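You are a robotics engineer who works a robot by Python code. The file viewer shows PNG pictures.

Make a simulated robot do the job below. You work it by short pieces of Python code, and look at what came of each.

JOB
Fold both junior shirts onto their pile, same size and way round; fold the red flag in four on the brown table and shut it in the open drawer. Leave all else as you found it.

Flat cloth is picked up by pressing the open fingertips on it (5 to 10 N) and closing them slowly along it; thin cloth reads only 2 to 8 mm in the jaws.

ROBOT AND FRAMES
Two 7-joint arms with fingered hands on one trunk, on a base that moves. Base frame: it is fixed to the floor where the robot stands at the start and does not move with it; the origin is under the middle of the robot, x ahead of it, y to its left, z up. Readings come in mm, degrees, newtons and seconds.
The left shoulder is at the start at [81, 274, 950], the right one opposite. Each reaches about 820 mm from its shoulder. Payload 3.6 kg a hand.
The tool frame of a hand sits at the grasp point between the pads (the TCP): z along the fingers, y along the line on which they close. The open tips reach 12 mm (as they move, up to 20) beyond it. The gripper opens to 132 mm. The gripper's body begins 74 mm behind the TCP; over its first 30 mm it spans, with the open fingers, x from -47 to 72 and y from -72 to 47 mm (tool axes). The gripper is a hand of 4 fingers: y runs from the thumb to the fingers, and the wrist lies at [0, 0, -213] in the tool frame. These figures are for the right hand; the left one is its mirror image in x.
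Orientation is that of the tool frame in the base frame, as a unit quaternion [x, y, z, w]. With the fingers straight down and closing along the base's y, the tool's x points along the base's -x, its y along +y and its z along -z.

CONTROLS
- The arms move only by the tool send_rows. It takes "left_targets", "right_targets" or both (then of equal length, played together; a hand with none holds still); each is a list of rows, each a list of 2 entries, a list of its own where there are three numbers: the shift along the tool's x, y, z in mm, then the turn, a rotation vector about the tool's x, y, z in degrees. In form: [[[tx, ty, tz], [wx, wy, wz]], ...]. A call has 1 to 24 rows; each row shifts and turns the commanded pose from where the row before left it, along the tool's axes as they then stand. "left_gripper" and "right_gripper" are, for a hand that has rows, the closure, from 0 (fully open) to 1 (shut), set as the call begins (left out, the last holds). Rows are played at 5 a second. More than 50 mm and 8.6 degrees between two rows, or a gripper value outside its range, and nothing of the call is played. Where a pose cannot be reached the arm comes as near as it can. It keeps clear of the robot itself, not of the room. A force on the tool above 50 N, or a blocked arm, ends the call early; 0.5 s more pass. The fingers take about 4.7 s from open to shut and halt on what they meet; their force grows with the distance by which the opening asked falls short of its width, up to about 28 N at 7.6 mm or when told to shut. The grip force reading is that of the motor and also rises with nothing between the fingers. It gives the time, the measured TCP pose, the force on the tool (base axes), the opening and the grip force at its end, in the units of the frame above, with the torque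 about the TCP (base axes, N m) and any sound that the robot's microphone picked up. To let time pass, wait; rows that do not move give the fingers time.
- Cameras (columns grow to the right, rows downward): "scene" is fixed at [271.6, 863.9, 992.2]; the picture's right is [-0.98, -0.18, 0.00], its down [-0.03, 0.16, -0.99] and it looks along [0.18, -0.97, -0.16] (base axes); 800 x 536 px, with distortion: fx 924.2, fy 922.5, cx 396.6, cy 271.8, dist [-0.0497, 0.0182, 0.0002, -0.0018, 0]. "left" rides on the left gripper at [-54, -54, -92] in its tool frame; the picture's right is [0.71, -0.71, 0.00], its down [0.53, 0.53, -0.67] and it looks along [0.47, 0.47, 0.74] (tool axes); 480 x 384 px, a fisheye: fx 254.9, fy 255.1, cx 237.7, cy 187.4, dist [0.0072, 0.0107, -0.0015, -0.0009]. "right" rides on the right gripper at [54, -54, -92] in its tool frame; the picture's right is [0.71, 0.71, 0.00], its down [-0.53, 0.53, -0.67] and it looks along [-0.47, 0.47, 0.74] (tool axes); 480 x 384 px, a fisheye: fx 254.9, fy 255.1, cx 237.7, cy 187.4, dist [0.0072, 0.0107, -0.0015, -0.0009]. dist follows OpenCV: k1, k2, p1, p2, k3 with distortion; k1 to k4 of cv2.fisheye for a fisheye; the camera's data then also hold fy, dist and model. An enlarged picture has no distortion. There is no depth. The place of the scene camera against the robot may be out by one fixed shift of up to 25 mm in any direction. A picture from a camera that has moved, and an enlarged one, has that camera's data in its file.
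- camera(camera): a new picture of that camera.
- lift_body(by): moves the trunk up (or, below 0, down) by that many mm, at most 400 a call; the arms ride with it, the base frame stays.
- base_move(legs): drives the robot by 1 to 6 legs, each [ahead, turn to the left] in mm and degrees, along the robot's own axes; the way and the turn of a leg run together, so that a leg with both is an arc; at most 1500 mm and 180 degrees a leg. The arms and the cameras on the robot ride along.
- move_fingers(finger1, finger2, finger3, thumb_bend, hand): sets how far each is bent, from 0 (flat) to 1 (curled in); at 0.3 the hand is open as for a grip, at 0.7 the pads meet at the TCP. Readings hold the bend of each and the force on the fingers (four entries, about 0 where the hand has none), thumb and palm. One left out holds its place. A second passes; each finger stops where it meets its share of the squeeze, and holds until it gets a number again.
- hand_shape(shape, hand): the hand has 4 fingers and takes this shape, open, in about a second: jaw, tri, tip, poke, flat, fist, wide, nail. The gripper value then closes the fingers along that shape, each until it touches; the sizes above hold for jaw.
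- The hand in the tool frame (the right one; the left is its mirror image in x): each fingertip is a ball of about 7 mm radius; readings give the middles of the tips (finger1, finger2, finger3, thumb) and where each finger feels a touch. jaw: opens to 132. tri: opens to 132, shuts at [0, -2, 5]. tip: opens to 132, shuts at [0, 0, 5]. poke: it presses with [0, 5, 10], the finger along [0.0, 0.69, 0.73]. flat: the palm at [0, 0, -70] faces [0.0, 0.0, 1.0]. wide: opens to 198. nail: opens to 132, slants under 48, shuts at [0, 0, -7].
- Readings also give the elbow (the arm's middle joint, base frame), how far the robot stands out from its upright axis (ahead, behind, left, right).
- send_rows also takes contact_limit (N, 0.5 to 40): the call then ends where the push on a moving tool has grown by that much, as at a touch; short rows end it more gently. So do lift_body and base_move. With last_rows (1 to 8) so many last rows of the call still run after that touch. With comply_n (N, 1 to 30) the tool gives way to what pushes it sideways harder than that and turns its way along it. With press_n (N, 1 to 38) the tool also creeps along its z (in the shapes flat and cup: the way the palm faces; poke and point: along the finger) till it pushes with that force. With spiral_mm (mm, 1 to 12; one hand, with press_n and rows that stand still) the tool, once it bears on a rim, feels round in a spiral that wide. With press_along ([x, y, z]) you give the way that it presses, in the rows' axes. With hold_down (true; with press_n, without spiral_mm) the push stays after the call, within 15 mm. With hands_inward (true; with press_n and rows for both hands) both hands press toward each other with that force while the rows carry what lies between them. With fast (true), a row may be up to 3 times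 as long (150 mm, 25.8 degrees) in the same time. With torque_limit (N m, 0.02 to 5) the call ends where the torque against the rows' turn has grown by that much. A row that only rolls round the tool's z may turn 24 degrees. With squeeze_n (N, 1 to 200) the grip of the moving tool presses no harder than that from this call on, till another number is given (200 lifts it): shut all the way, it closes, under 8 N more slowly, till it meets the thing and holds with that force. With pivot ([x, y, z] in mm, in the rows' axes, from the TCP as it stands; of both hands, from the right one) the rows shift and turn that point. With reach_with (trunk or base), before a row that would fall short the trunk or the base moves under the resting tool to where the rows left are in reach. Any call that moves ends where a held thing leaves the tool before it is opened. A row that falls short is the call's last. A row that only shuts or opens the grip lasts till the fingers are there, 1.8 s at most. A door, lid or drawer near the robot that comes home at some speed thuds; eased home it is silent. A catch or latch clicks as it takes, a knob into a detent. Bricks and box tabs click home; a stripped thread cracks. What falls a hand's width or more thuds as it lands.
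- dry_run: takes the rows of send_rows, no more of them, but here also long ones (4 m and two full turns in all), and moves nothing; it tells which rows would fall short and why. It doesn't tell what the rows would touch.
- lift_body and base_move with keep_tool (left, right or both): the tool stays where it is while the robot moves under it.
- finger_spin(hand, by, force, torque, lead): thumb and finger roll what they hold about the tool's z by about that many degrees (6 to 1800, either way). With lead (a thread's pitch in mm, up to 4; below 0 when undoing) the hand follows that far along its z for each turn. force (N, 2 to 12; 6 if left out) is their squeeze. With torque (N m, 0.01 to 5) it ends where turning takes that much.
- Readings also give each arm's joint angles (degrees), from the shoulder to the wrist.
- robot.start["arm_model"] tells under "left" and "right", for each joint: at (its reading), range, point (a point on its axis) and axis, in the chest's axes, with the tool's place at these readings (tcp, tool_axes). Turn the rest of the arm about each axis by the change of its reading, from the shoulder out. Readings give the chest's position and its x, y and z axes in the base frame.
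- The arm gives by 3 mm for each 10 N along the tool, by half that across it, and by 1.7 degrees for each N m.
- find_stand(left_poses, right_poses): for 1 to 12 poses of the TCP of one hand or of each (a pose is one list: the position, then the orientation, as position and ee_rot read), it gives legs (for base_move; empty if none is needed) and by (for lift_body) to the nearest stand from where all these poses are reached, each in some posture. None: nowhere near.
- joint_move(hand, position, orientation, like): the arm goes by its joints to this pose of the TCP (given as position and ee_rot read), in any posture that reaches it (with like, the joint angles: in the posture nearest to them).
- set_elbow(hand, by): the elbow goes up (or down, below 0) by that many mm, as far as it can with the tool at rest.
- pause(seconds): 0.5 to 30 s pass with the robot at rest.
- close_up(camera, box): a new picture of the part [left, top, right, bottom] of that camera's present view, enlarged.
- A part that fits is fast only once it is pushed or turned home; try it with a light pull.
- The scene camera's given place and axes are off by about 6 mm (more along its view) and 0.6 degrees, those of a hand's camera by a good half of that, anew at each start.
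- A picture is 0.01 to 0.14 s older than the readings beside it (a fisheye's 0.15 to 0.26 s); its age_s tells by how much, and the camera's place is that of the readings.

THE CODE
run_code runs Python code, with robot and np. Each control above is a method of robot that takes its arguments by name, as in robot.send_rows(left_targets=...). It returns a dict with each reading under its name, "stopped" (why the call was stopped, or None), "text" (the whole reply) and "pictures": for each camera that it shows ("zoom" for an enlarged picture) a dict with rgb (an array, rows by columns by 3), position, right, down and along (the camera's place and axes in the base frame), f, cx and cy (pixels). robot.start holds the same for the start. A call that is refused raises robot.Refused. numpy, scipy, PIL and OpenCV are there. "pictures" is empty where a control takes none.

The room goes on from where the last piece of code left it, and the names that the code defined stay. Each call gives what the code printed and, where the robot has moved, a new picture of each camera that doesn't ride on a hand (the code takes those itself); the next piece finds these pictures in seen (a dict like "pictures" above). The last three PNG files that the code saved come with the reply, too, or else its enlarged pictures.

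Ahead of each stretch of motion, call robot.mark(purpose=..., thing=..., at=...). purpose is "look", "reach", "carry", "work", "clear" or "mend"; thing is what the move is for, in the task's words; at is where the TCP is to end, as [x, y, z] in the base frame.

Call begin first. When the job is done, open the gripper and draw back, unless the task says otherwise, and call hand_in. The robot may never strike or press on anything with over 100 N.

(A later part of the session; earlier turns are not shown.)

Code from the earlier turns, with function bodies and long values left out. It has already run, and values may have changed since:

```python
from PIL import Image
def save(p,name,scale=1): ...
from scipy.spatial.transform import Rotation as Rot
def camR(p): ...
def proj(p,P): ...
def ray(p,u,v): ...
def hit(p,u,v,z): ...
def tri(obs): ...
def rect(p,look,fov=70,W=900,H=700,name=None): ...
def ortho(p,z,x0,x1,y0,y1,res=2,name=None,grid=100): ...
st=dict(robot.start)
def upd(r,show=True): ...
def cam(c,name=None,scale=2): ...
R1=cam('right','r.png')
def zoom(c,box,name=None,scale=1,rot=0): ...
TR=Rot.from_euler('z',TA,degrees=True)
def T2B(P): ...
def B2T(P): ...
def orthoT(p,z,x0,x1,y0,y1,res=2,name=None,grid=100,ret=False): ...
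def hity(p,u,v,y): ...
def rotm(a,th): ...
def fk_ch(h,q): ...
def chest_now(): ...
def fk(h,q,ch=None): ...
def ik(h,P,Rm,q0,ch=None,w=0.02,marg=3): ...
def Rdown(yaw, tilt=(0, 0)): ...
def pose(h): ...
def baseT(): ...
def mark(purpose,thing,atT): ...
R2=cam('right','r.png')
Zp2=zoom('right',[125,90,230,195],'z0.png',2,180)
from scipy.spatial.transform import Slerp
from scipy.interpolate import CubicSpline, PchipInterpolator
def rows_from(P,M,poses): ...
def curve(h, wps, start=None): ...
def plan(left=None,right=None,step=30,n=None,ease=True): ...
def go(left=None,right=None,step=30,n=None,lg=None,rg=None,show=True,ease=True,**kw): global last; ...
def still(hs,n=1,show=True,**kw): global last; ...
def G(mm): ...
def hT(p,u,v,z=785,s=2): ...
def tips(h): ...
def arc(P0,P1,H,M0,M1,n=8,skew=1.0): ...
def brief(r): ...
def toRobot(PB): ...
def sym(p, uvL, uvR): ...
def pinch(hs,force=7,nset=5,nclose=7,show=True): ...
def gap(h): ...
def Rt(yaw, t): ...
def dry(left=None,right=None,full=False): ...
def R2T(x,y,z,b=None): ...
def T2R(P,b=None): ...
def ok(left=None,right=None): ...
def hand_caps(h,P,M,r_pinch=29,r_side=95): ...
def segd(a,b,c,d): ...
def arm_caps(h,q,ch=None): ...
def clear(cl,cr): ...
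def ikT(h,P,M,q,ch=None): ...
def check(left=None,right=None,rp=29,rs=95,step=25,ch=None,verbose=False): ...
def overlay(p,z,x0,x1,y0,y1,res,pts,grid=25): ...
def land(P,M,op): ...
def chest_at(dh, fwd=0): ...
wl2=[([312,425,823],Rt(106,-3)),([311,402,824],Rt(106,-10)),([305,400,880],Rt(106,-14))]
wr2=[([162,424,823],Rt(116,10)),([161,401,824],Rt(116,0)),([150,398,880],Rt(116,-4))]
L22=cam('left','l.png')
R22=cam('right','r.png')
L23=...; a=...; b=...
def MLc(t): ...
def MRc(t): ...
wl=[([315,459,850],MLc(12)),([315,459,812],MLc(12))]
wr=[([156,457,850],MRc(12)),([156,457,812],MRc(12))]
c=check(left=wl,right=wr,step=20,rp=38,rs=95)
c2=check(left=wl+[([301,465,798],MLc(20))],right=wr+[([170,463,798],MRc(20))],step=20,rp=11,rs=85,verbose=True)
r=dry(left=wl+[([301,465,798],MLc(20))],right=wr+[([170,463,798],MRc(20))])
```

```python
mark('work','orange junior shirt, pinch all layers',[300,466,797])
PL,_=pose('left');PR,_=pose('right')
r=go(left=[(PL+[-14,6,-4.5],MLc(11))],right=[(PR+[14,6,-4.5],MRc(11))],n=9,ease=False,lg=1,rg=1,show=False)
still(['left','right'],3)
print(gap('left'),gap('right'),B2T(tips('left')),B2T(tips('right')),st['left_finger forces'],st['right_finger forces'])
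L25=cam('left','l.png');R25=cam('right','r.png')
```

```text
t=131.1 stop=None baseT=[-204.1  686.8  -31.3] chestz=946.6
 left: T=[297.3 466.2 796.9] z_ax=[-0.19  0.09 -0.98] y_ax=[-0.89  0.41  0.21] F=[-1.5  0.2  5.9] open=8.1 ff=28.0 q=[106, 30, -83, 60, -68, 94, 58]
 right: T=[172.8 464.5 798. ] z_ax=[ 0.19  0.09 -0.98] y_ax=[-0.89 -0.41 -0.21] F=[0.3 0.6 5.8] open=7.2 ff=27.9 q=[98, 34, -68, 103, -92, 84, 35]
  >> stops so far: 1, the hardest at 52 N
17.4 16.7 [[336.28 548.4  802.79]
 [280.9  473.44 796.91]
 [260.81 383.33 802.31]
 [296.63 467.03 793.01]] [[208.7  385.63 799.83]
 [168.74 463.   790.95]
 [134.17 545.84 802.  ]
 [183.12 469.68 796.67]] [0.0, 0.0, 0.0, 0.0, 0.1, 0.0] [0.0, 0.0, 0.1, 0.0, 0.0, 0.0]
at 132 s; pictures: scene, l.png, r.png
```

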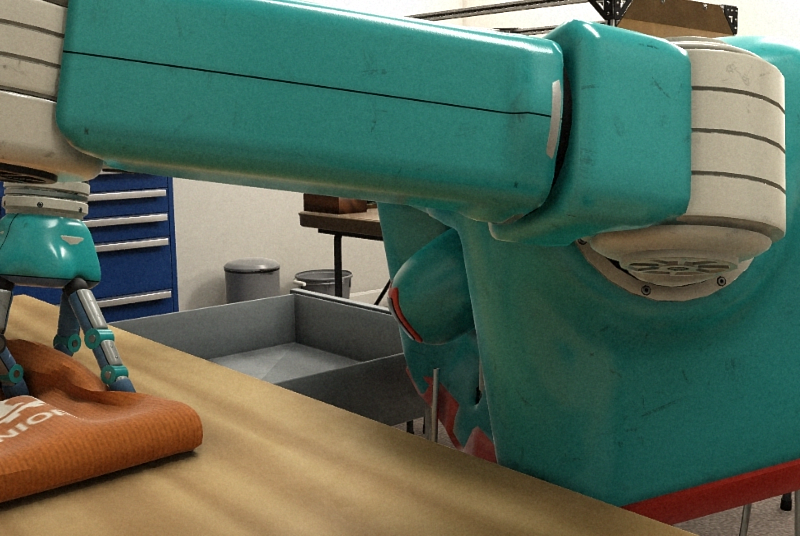

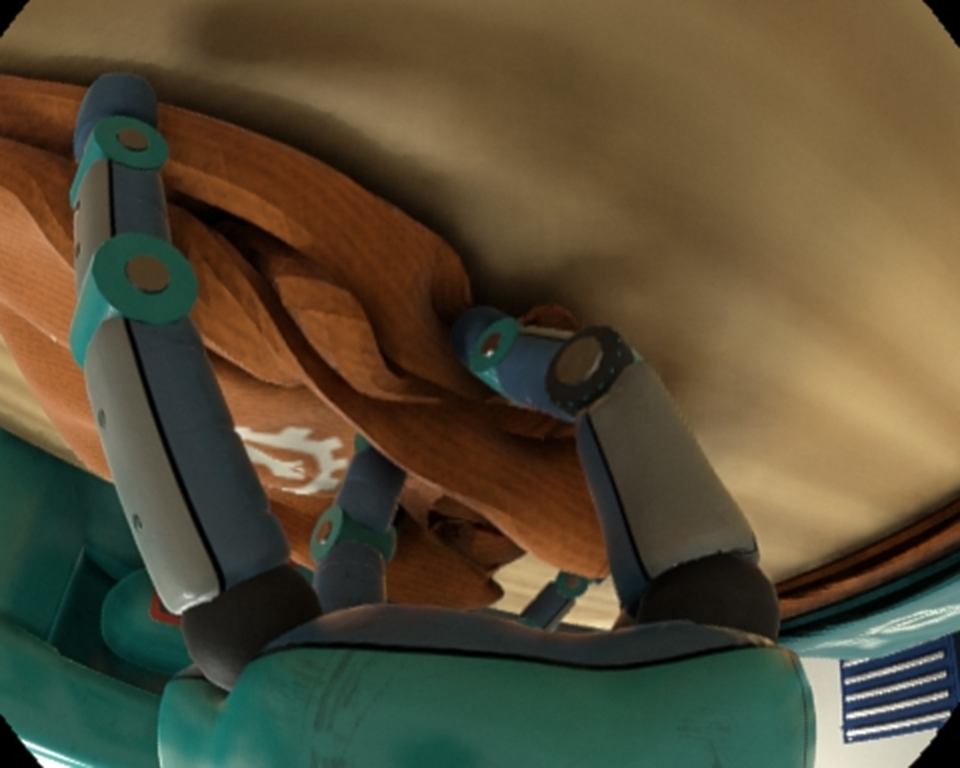

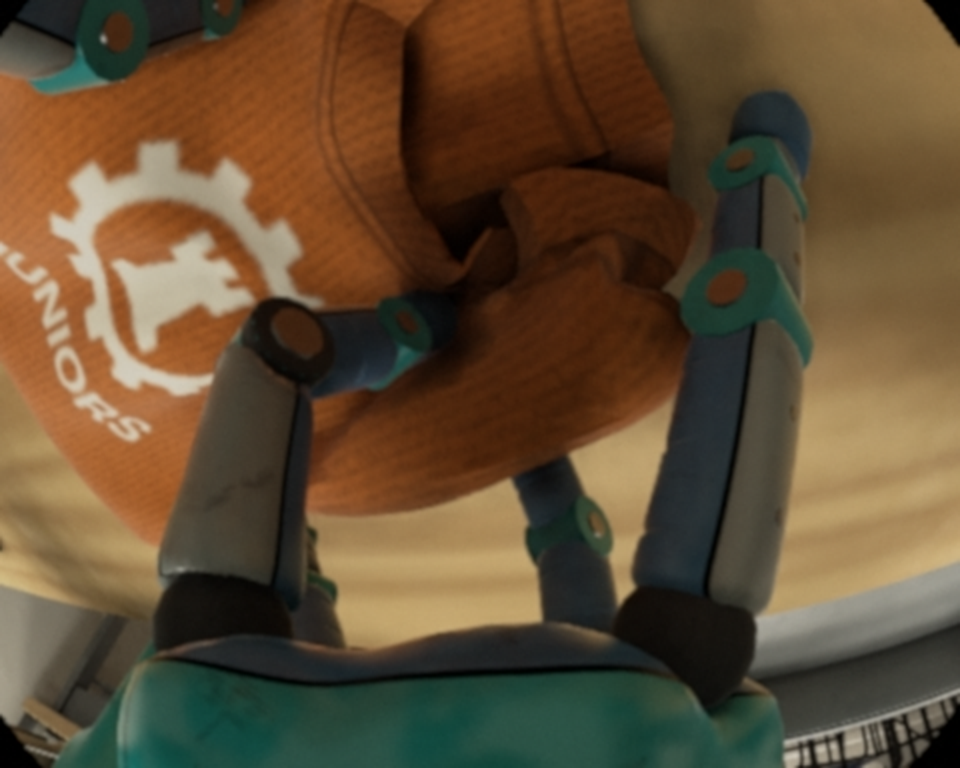

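```python
mark('carry','orange junior shirt, onto the pile',[325,200,840])
go(left=[([299,474,870],MLc(14))],right=[([171,472,870],MRc(14))],step=15)
print(gap('left'),gap('right'))
L26=cam('left','l.png');R26=cam('right','r.png')
```

```text
t=133.3 stop=None baseT=[-204.1  686.8  -31.3] chestz=946.3
 left: T=[299.4 474.4 866.6] z_ax=[-0.22  0.1  -0.97] y_ax=[-0.88  0.41  0.24] F=[-0.9 -0.7 -0.6] open=8.1 ff=28.0 q=[111, 31, -80, 56, -64, 102, 57]
 right: T=[171.9 471.9 866.9] z_ax=[ 0.21  0.1  -0.97] y_ax=[-0.88 -0.41 -0.23] F=[ 0.4 -0.4 -0.6] open=7.2 ff=28.4 q=[105, 34, -63, 102, -86, 89, 35]
  >> stops so far: 1, the hardest at 52 N
17.4 16.7
at 133 s; pictures: scene, l.png, r.png
```

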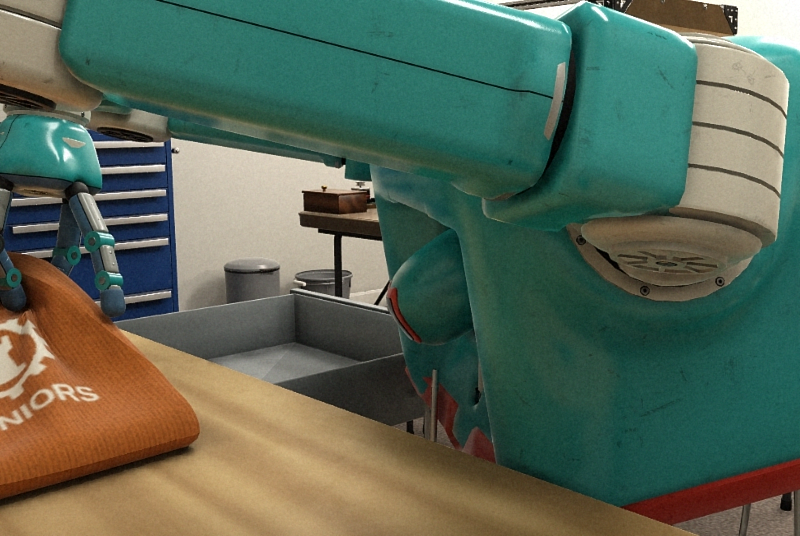

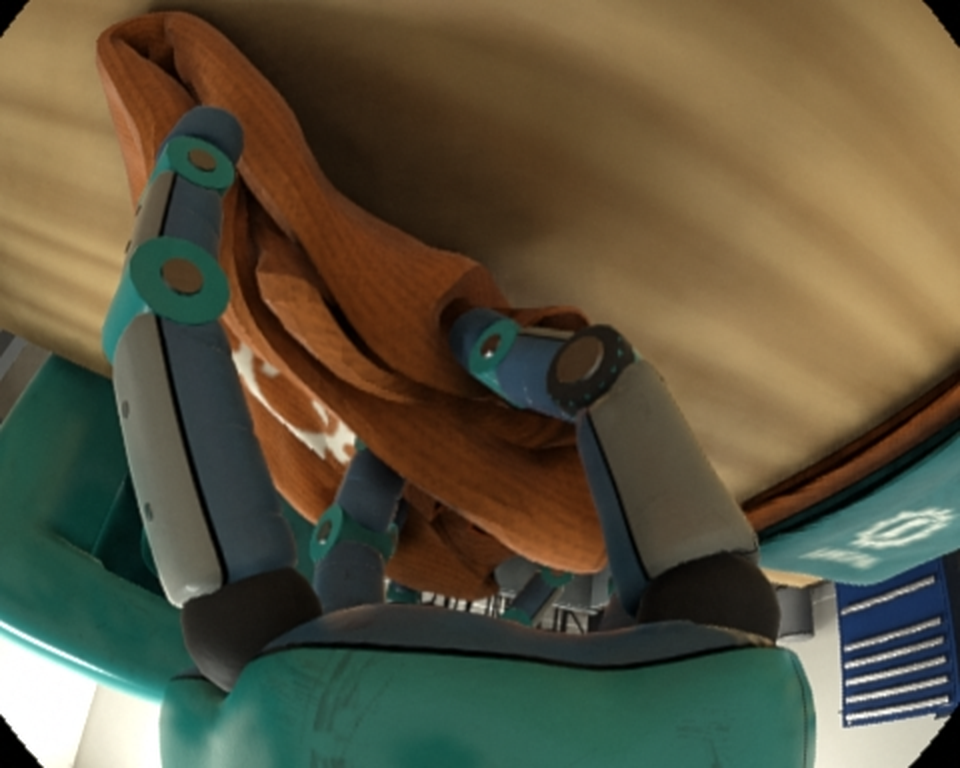

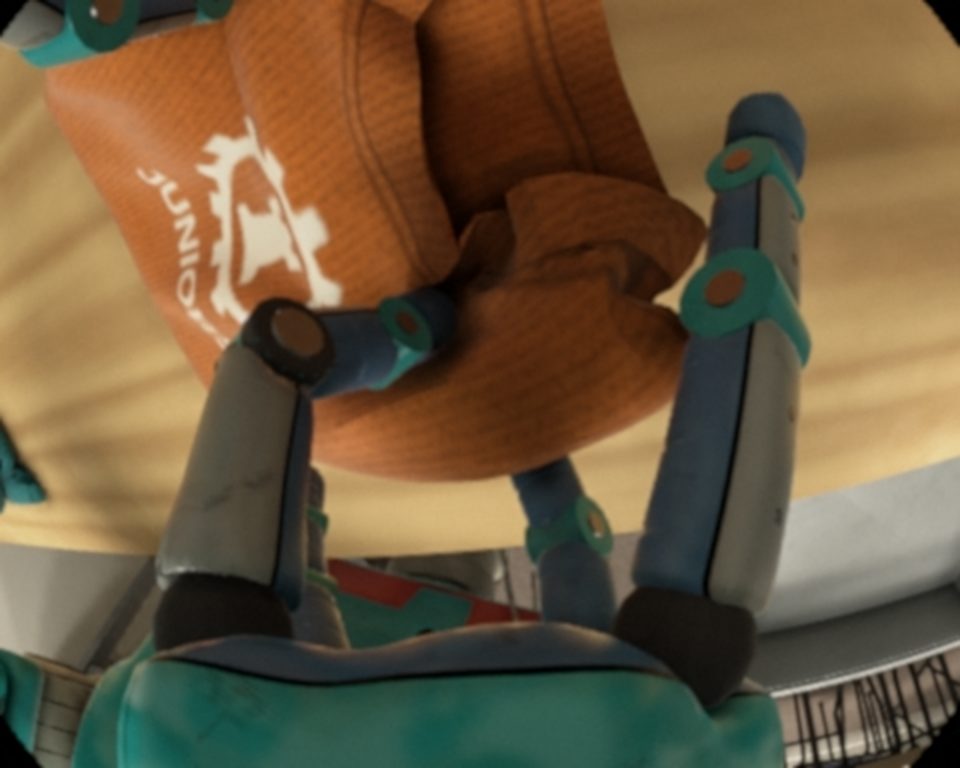

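```python
def two(C,phi,half=64):
    d=np.array([np.cos(np.radians(phi)),np.sin(np.radians(phi)),0])*half; return np.array(C)+d,np.array(C)-d
keys=[((232,490,950),5,Rt(165,10),Rt(212,-12)),
      ((215,460,1010),25,Rt(200,15),Rt(235,-6)),
      ((185,330,1025),60,Rt(250,32),Rt(272,2)),
      ((165,170,1025),88,Rt(275,52),Rt(305,10))]
fin=[((165,141,1005),90,Rt(275,54),Rt(310,14)),((240,141,945),90,Rt(275,56),Rt(318,22)),((303,141,840),90,Rt(275,56),Rt(322,27))]
def WL(ks): return [(two(C,p)[0],a) for C,p,a,b in ks]
def WR(ks): return [(two(C,p)[1],b) for C,p,a,b in ks]
check(left=WL(keys+fin),right=WR(keys+fin),rp=11,rs=77,step=40,verbose=True); dry(left=WL(keys),right=WR(keys)); dry(left=WL(keys+fin),right=WR(keys+fin))
Zq=zoom('left',[370,230,480,310],'z0.png',2)
for nm,ob in [('pile far-left corner',[(L23,922/2,340/2),(R2,397/2,374/2),(R1,529/2,514/2)])]:
    X,e=tri(ob); print(nm,B2T(X),np.round(e,1))
orthoT(Zp2,820,50,450,-50,350,0.5,'o2.png',50)
```

```text
n 27 hands (-15.2, 'f2', 'cam', 20) arms (65.6, 'fore', 'cam', 5) ik err 0.0 q end {'left': [118, 11, -119, 45, -15, 17, 149], 'right': [101, 39, -76, 42, -99, 72, -147]}
[16, 14, 12, 8, 6, 6, 8, 10, 18, 28, 38, 47, 47, 47, 51, 50, 41, 30, 8, -13, -15, -10, -5, -1, 2, 6, 9] [0.0, 0.0, 0.0, 0.0, 0.0, 0.0, 0.0, 0.0, 0.0, 0.0, 0.0, 0.0, 0.0, 0.0, 0.0, 0.0, 0.0, 0.0, 0.0, 0.0, 0.0, 0.0, 0.0, 0.0, 0.0, 0.0, 0.0]
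[20 rows] every row is in reach
[24 rows] every row is in reach
pile far-left corner [348.43 234.88 819.34] [22.3 14.2  8.3]
at 133 s; pictures: scene, z0.png, o2.png
```

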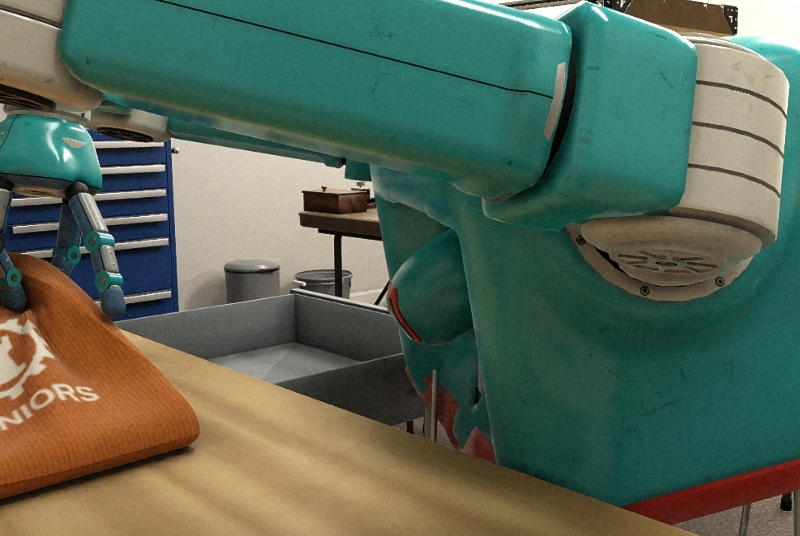

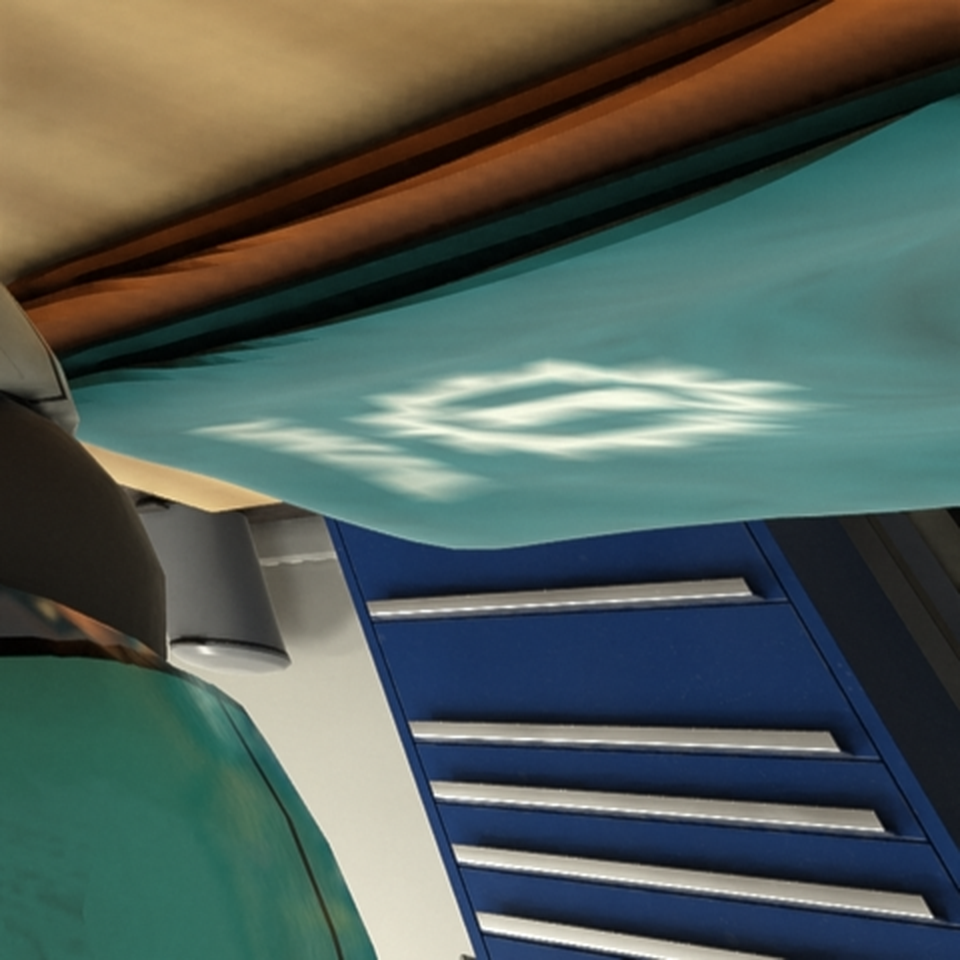

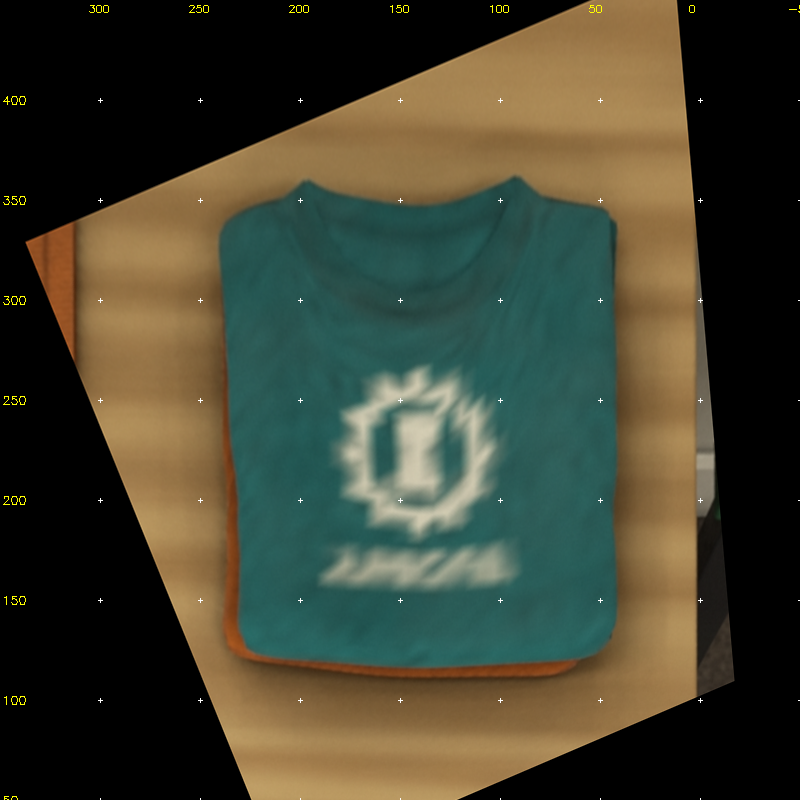

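```python
keys=[((232,490,950),5,Rt(163,14),Rt(210,-15)),
      ((215,460,1010),25,Rt(195,20),Rt(232,-12)),
      ((185,330,1025),60,Rt(245,34),Rdown(268,(10,6))),
      ((165,170,1025),88,Rt(270,52),Rdown(298,(20,4)))]
fin=[((160,141,1005),90,Rt(272,54),Rdown(302,(22,2))),((235,141,945),90,Rt(274,56),Rdown(306,(27,0))),((297,141,840),90,Rt(275,56),Rdown(310,(29,0)))]
check(left=WL(keys+fin),right=WR(keys+fin),rp=11,rs=77,step=40,verbose=True); dry(left=WL(keys),right=WR(keys)); dry(left=WL(keys+fin),right=WR(keys+fin))
```

```text
n 26 hands (16.2, 'f2', 'cam', 19) arms (76.5, 'fore', 'cam', 0) ik err 0.0 q end {'left': [119, 11, -118, 47, -21, 16, 154], 'right': [92, 41, -51, 40, -98, 75, -145]}
[19, 21, 22, 22, 21, 24, 29, 35, 47, 59, 71, 74, 76, 80, 82, 75, 65, 46, 17, 16, 17, 21, 24, 27, 30, 33] [0.0, 0.0, 0.0, 0.0, 0.0, 0.0, 0.0, 0.0, 0.0, 0.0, 0.0, 0.0, 0.0, 0.0, 0.0, 0.0, 0.0, 0.0, 0.0, 0.0, 0.0, 0.0, 0.0, 0.0, 0.0, 0.0]
[19 rows] every row is in reach
[24 rows] every row is in reach
at 133 s; pictures: scene
```

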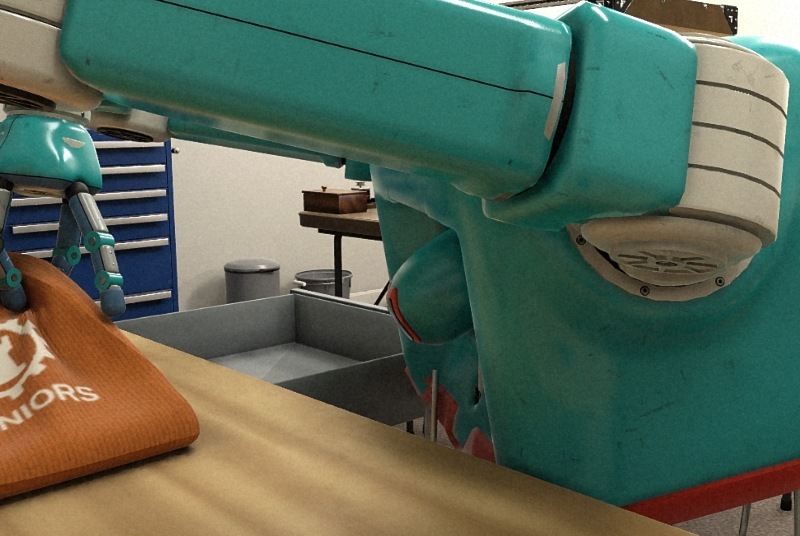

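```python
def knots(h,wps):
    P0,M0=pose(h); Ps=[np.array(P0,float)];Ms=[M0]
    for P,M in wps: Ps.append(np.array(P,float) if P is not None else Ps[-1]); Ms.append(M if M is not None else Ms[-1])
    d=np.array([max(np.linalg.norm(Ps[i+1]-Ps[i]),np.degrees(Rot.from_matrix(Ms[i].T@Ms[i+1]).magnitude())*5,0.01) for i in range(len(Ps)-1)])
    return np.array(Ps),np.array(Ms),d
def plan(left=None,right=None,step=30,n=None,ease=True):
    K={h:knots(h,w) for h,w in(('left',left),('right',right)) if w is not None}
    D={h:K[h][2] for h in K}
    if len(K)==2 and len(left)==len(right): D={h:np.maximum(D['left'],D['right']) for h in K}
    fs={}
    for h in K:
        s=np.r_[0,np.cumsum(D[h])]; s/=s[-1]; fs[h]=(PchipInterpolator(s,K[h][0]),Slerp(s,Rot.from_matrix(K[h][1])))
    if n is None: n=max(1,int(np.ceil(max(D[h].sum() for h in K)/step)))
    while True:
        t=np.arange(1,n+1)/n
        if ease and n>3: t=0.6*t+0.4*(3*t**2-2*t**3)
        t=np.clip(t,0,1)
        out={h:[(fs[h][0](x),fs[h][1](x).as_matrix()) for x in t] for h in K}
        rr={h:rows_from(*pose(h),out[h]) for h in out}
        if all(np.linalg.norm(r[0])<49.5 and np.linalg.norm(r[1])<8.5 for h in rr for r in rr[h]): return out,rr
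        n+=1
def safe(left=None,right=None,rp=11,rs=77,lim=8,**kw):
    c=check(left=left,right=right,rp=rp,rs=rs,step=30); r=dry(left=left,right=right)
    if c>lim and r['text'].startswith('every'): return go(left=left,right=right,**kw)
    print('NOT RUN'); return None
r=safe(WL(keys[:3]),WR(keys[:3]),step=25)
print(gap('left'),gap('right'))
L27=cam('left','l.png');R27=cam('right','r.png')
```

```text
n 17 hands (20.3, 'palm', 'cam', 0) arms (74.8, 'fore', 'cam', 0) ik err 0.0 q end {'left': [127, 40, -81, 71, -47, 70, 155], 'right': [108, 50, -47, 78, -78, 113, -61]}
[15 rows] every row is in reach
t=138.1 stop=None baseT=[-204.1  686.8  -31.3] chestz=946.3
 left: T=[ 216.5  385.3 1025. ] z_ax=[-0.24 -0.51 -0.83] y_ax=[-0.36 -0.75  0.56] F=[ 0.7  1.4 -2.2] open=8.1 ff=27.6 q=[129, 40, -86, 71, -44, 68, 153]
 right: T=[ 153.4  274.  1024.3] z_ax=[ 0.17  0.11 -0.98] y_ax=[-0.02 -0.99 -0.12] F=[ 0.2  0.2 -0.6] open=6.7 ff=28.0 q=[115, 55, -62, 78, -69, 105, -63]
  >> stops so far: 1, the hardest at 52 N
16.0 15.7
at 139 s; pictures: scene, l.png, r.png
```

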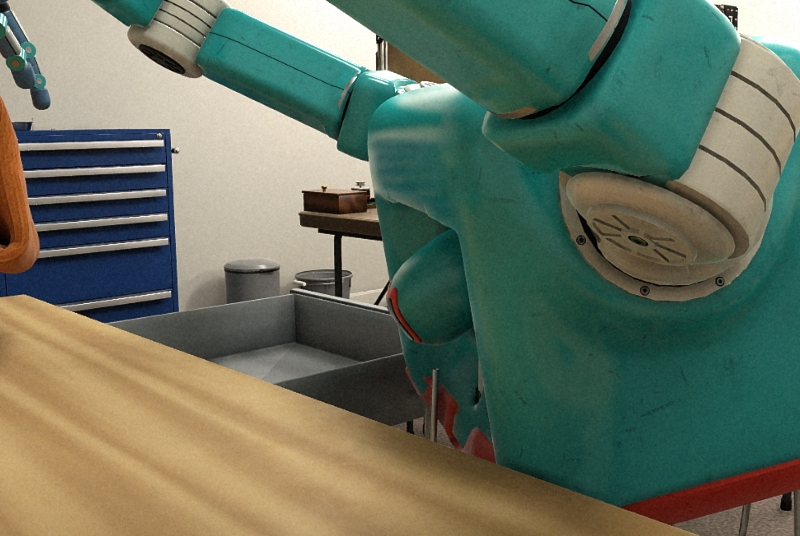

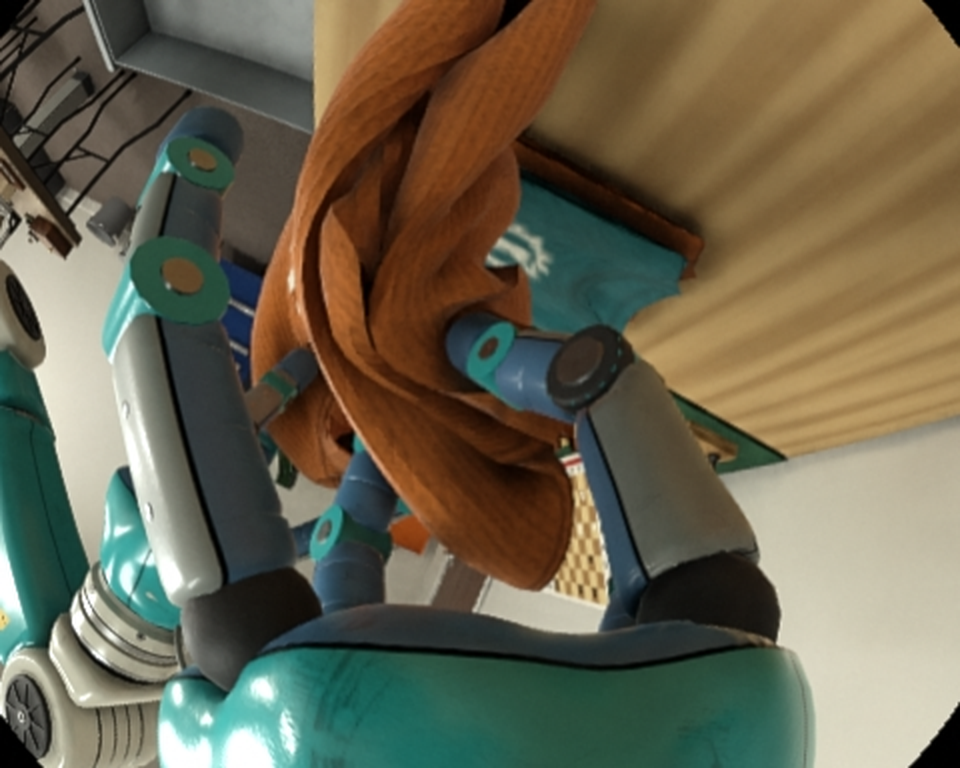

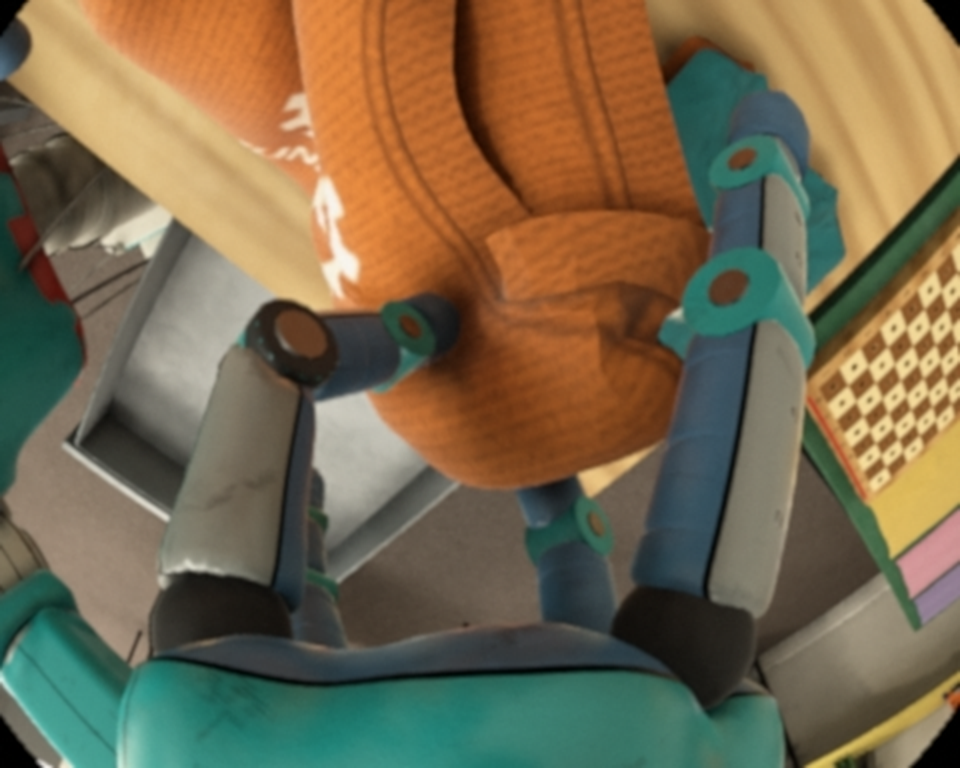

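```python
S=seen['scene']
ZL=zoom('left',[0,0,480,384],'z0.png',2); ZR=zoom('right',[0,0,480,384],'z1.png',2)
def hitYT(p,u,v,Y):
    o=B2T(p['position']); d=ray(p,u,v)@TR.as_matrix(); return o+d*(Y-o[1])/d[1]
for Y in (400,430,460): print(hitYT(S,15,273,Y),hitYT(S,39,245,Y))
```

```text
[166.06 400.   877.81] [146.05 400.   897.86]
[176.59 430.   882.6 ] [157.42 430.   901.81]
[187.12 460.   887.39] [168.79 460.   905.76]
at 142 s; pictures: z0.png, z1.png
```

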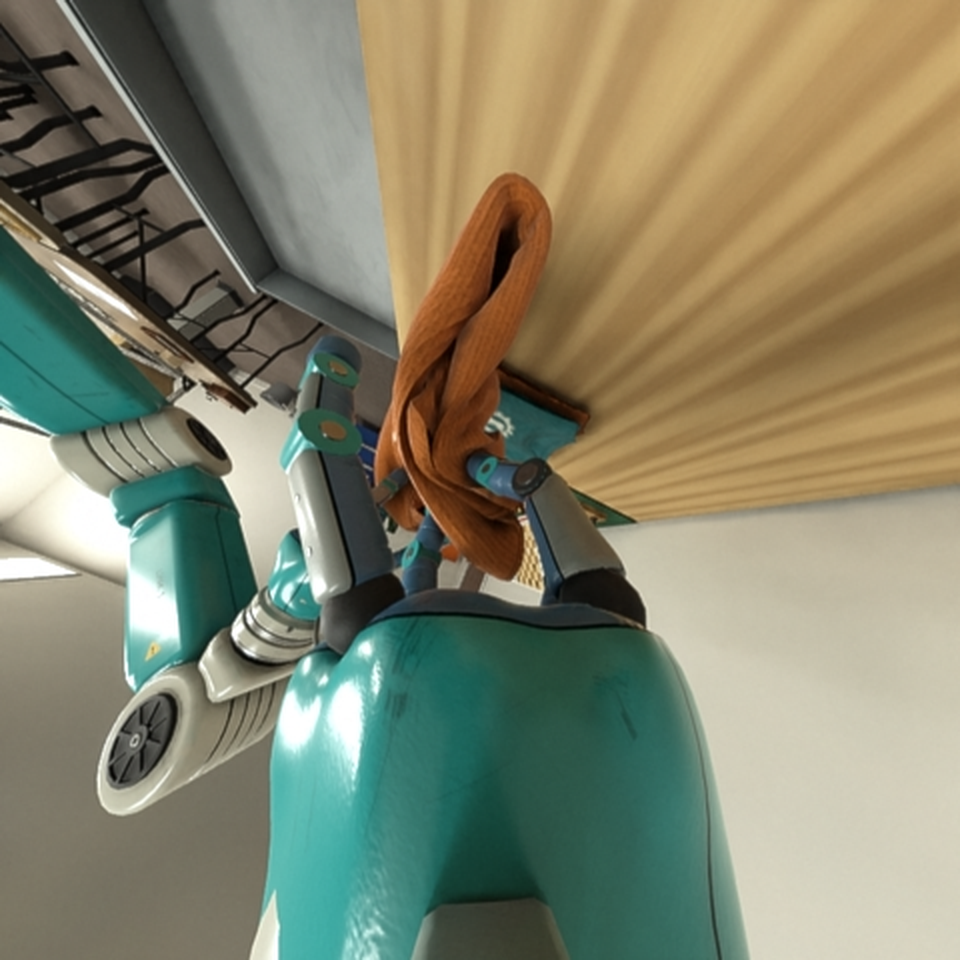

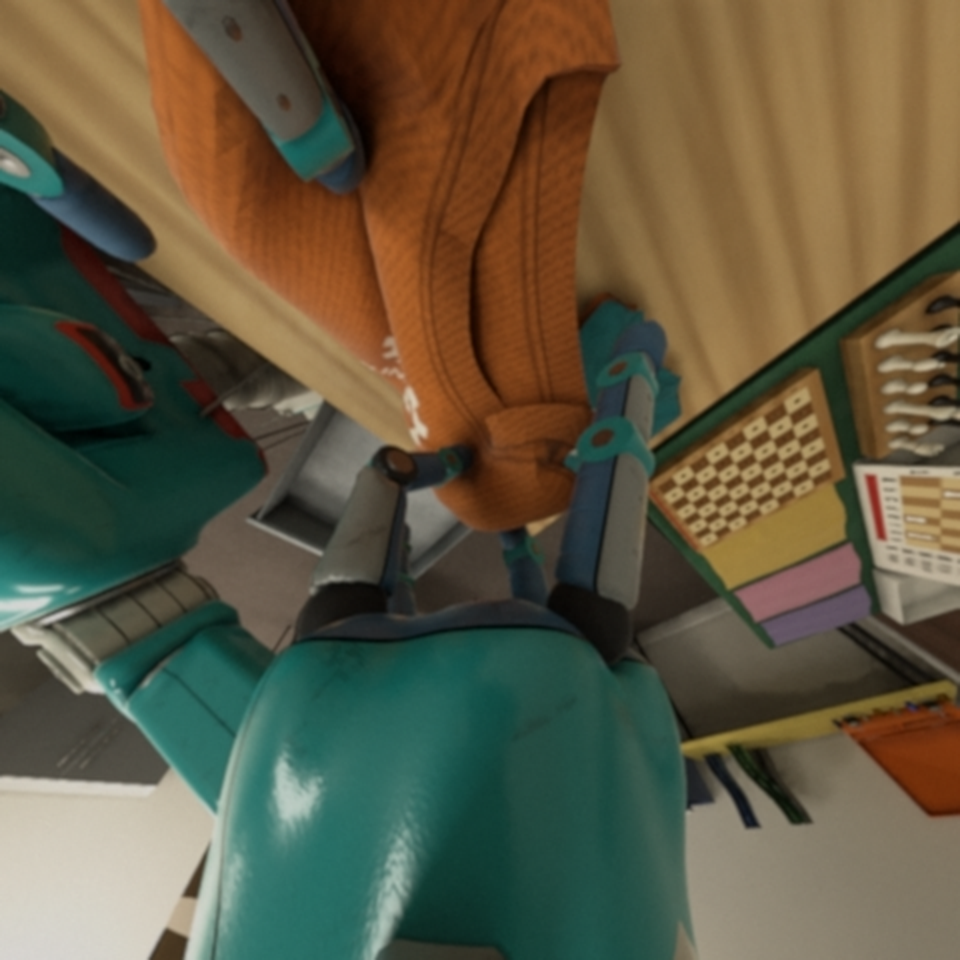

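```python
X,e=tri([(ZL,515/2,175/2),(S,15,270)]); print(B2T(X),e)
k4=[((180,200,1015),84,Rt(266,50),Rdown(294,(18,4))),((185,141,990),90,Rt(272,54),Rdown(302,(22,2)))]
r=safe(WL(k4),WR(k4),step=22)
print(gap('left'),gap('right'))
ZL=zoom('left',[0,0,480,384],'z0.png',2); ZR=zoom('right',[0,0,480,384],'z1.png',2)
```

```text
[170.7  434.03 886.01] [6.811462524591307, 6.811462524591537]
n 7 hands (33.2, 'f2', 'cam', 6) arms (127.6, 'fore', 'cam', 0) ik err 0.0 q end {'left': [142, 13, -119, 58, -21, 24, 171], 'right': [107, 59, -61, 54, -82, 94, -131]}
[6 rows] every row is in reach
t=144.6 stop=None baseT=[-204.1  686.8  -31.3] chestz=945.8
 left: T=[185.4 204.5 990. ] z_ax=[ 0.03 -0.81 -0.59] y_ax=[ 0.02 -0.59  0.81] F=[ 2.3  2.8 -2.8] open=7.8 ff=27.9 q=[142, 13, -118, 58, -22, 25, 172]
 right: T=[184.7  76.4 992.3] z_ax=[ 0.38  0.03 -0.93] y_ax=[ 0.5  -0.85  0.18] F=[ 0.2  1.  -0.4] open=6.7 ff=27.7 q=[107, 59, -61, 54, -83, 95, -131]
  >> stops so far: 1, the hardest at 52 N
15.3 15.7
at 145 s; pictures: scene, z0.png, z1.png
```

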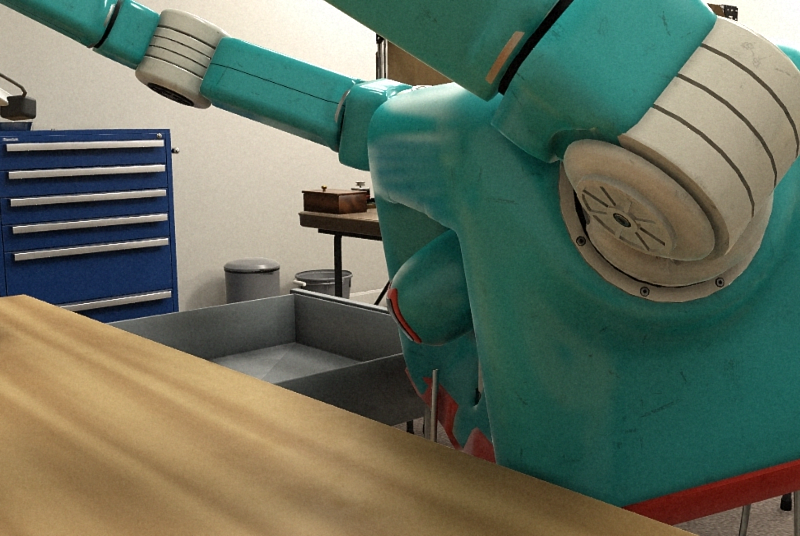

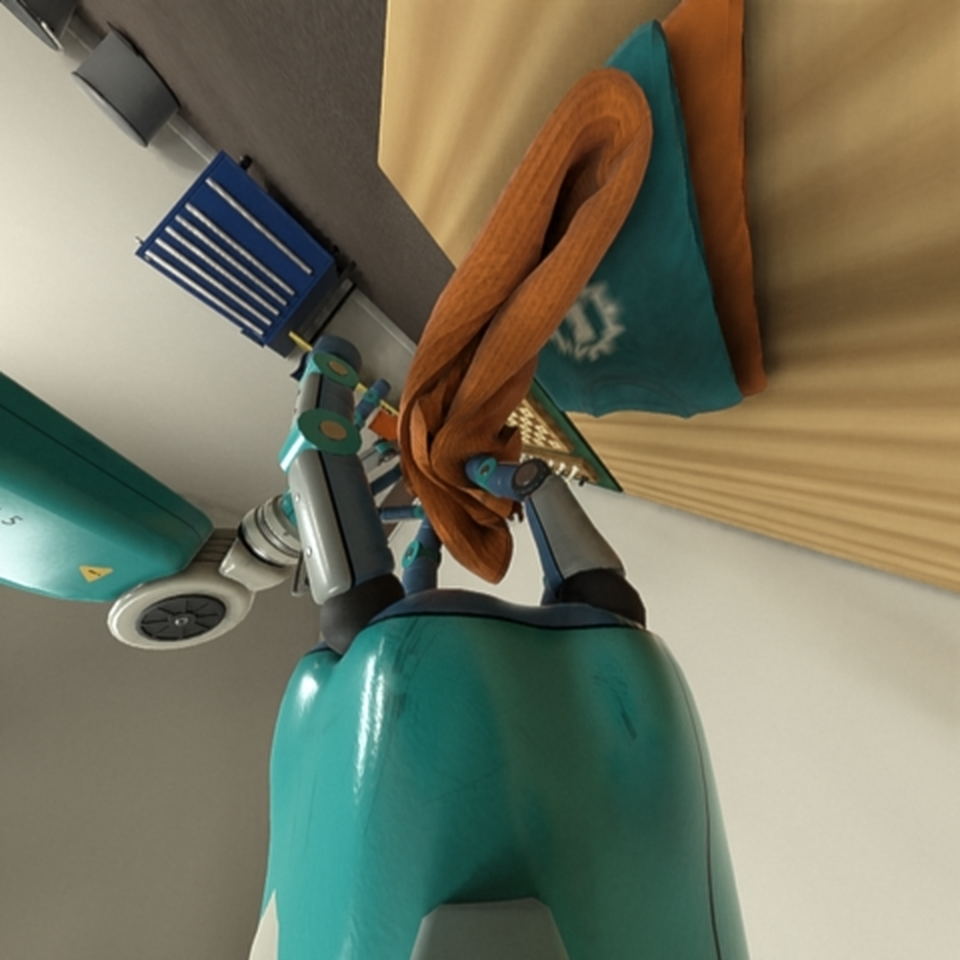

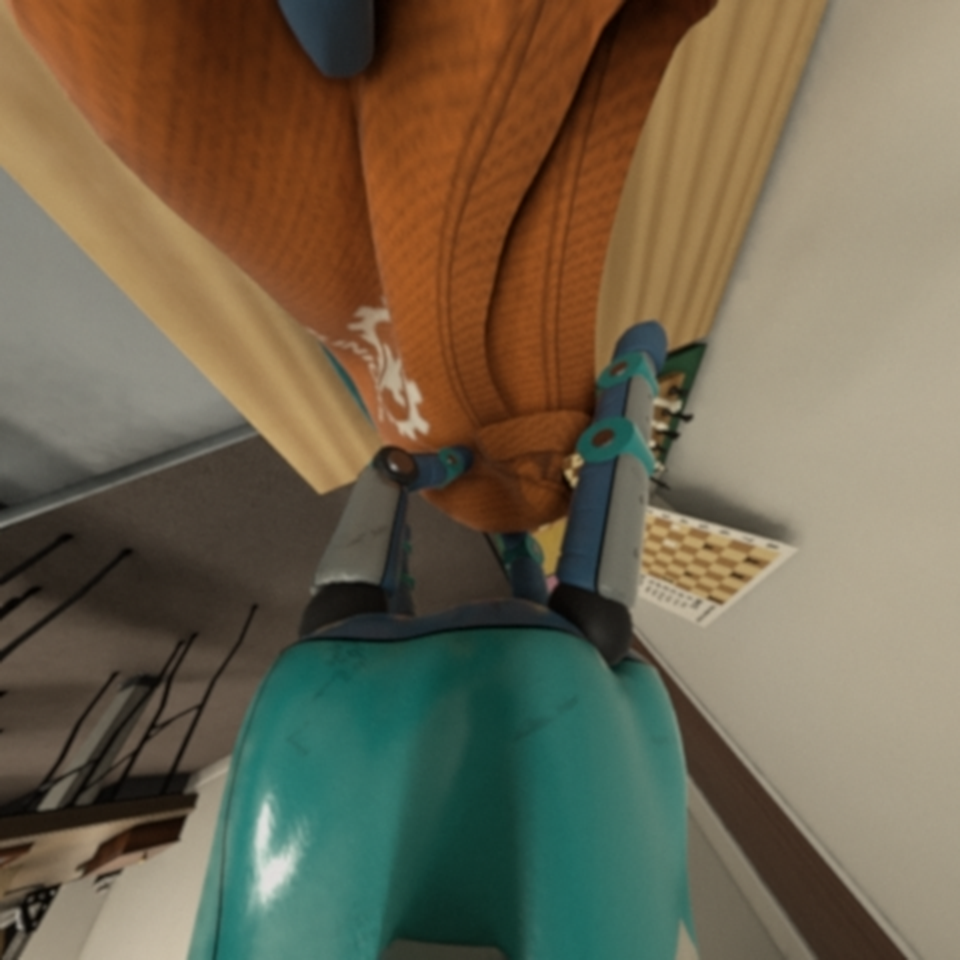

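```python
print(B2T(ZL['position']),B2T(ZR['position']))
for Y in (225,235,245): print('fold',hitYT(ZL,615/2,68/2,Y),hitYT(ZL,650/2,115/2,Y),hitYT(ZL,570/2,100/2,Y))
for z in (815,822,830): print('pile',hT(ZL,655,20,z),hT(ZL,745,397,z),hT(ZL,610,62,z))
print('lower',hT(ZL,742,0,787),hT(ZL,765,385,787))
for z in (850,870): print('right view',hT(ZR,310,330,z),hT(ZR,120,160,z), 'teal',hT(ZR,330,355,822))
```

```text
[ 127.7   309.61 1000.3 ] [ 165.32  150.44 1085.4 ]
fold [125.17 225.   847.54] [144.49 225.   835.13] [120.34 225.   872.54]
fold [125.47 235.   865.6 ] [142.51 235.   854.65] [121.21 235.   887.64]
fold [125.77 245.   883.65] [140.52 245.   874.17] [122.08 245.   902.74]
pile [126.1 222.2 815. ] [330.  232.4 815. ] [121.8 205.9 815. ]
pile [126.1 225.5 822. ] [322.4 235.3 822. ] [122.  209.8 822. ]
pile [126.2 229.2 830. ] [313.7 238.6 830. ] [122.3 214.3 830. ]
lower [145.2 233.8 787. ] [347.5 233.  787. ]
right view [119.5 156.5 850. ] [ 83.8 238.9 850. ] teal [117.6 136.9 822. ]
right view [123.4 156.  870. ] [ 90.7 231.4 870. ] teal [117.6 136.9 822. ]
at 145 s; pictures: none, as the robot has not moved
```

```python
k5=[((178,143,966),90,Rt(270,54),Rdown(302,(22,2))),((229,143,944),90,Rt(271,55),Rdown(305,(26,0))),((274,143,899),90,Rt(273,56),Rdown(308,(28,0))),((295,143,848),90,Rt(274,56),Rdown(310,(28,0)))]
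r=safe(WL(k5),WR(k5),step=16)
print(gap('left'),gap('right'))
ZL=zoom('left',[0,0,480,384],'z0.png',2); ZR=zoom('right',[0,0,480,384],'z1.png',2)
```

```text
n 7 hands (30.5, 'f2', 'cam', 2) arms (150.0, 'fore', 'cam', 2) ik err 0.0 q end {'left': [118, 13, -114, 48, -26, 17, 156], 'right': [96, 42, -63, 39, -88, 73, -145]}
[5 rows] every row is in reach
t=148.5 stop=None baseT=[-204.1  686.8  -31.3] chestz=947.0
 left: T=[294.7 207.9 848.6] z_ax=[ 0.06 -0.83 -0.56] y_ax=[ 0.04 -0.56  0.83] F=[ 2.7  2.7 -0.8] open=8.1 ff=27.6 q=[120, 12, -120, 49, -13, 16, 148]
 right: T=[294.4  79.9 851.2] z_ax=[ 0.47 -0.   -0.88] y_ax=[ 0.57 -0.77  0.31] F=[0.1 0.2 6.6] open=6.7 ff=27.6 q=[96, 43, -63, 41, -89, 73, -144]
  >> stops so far: 1, the hardest at 52 N
15.3 15.0
at 149 s; pictures: scene, z0.png, z1.png
```

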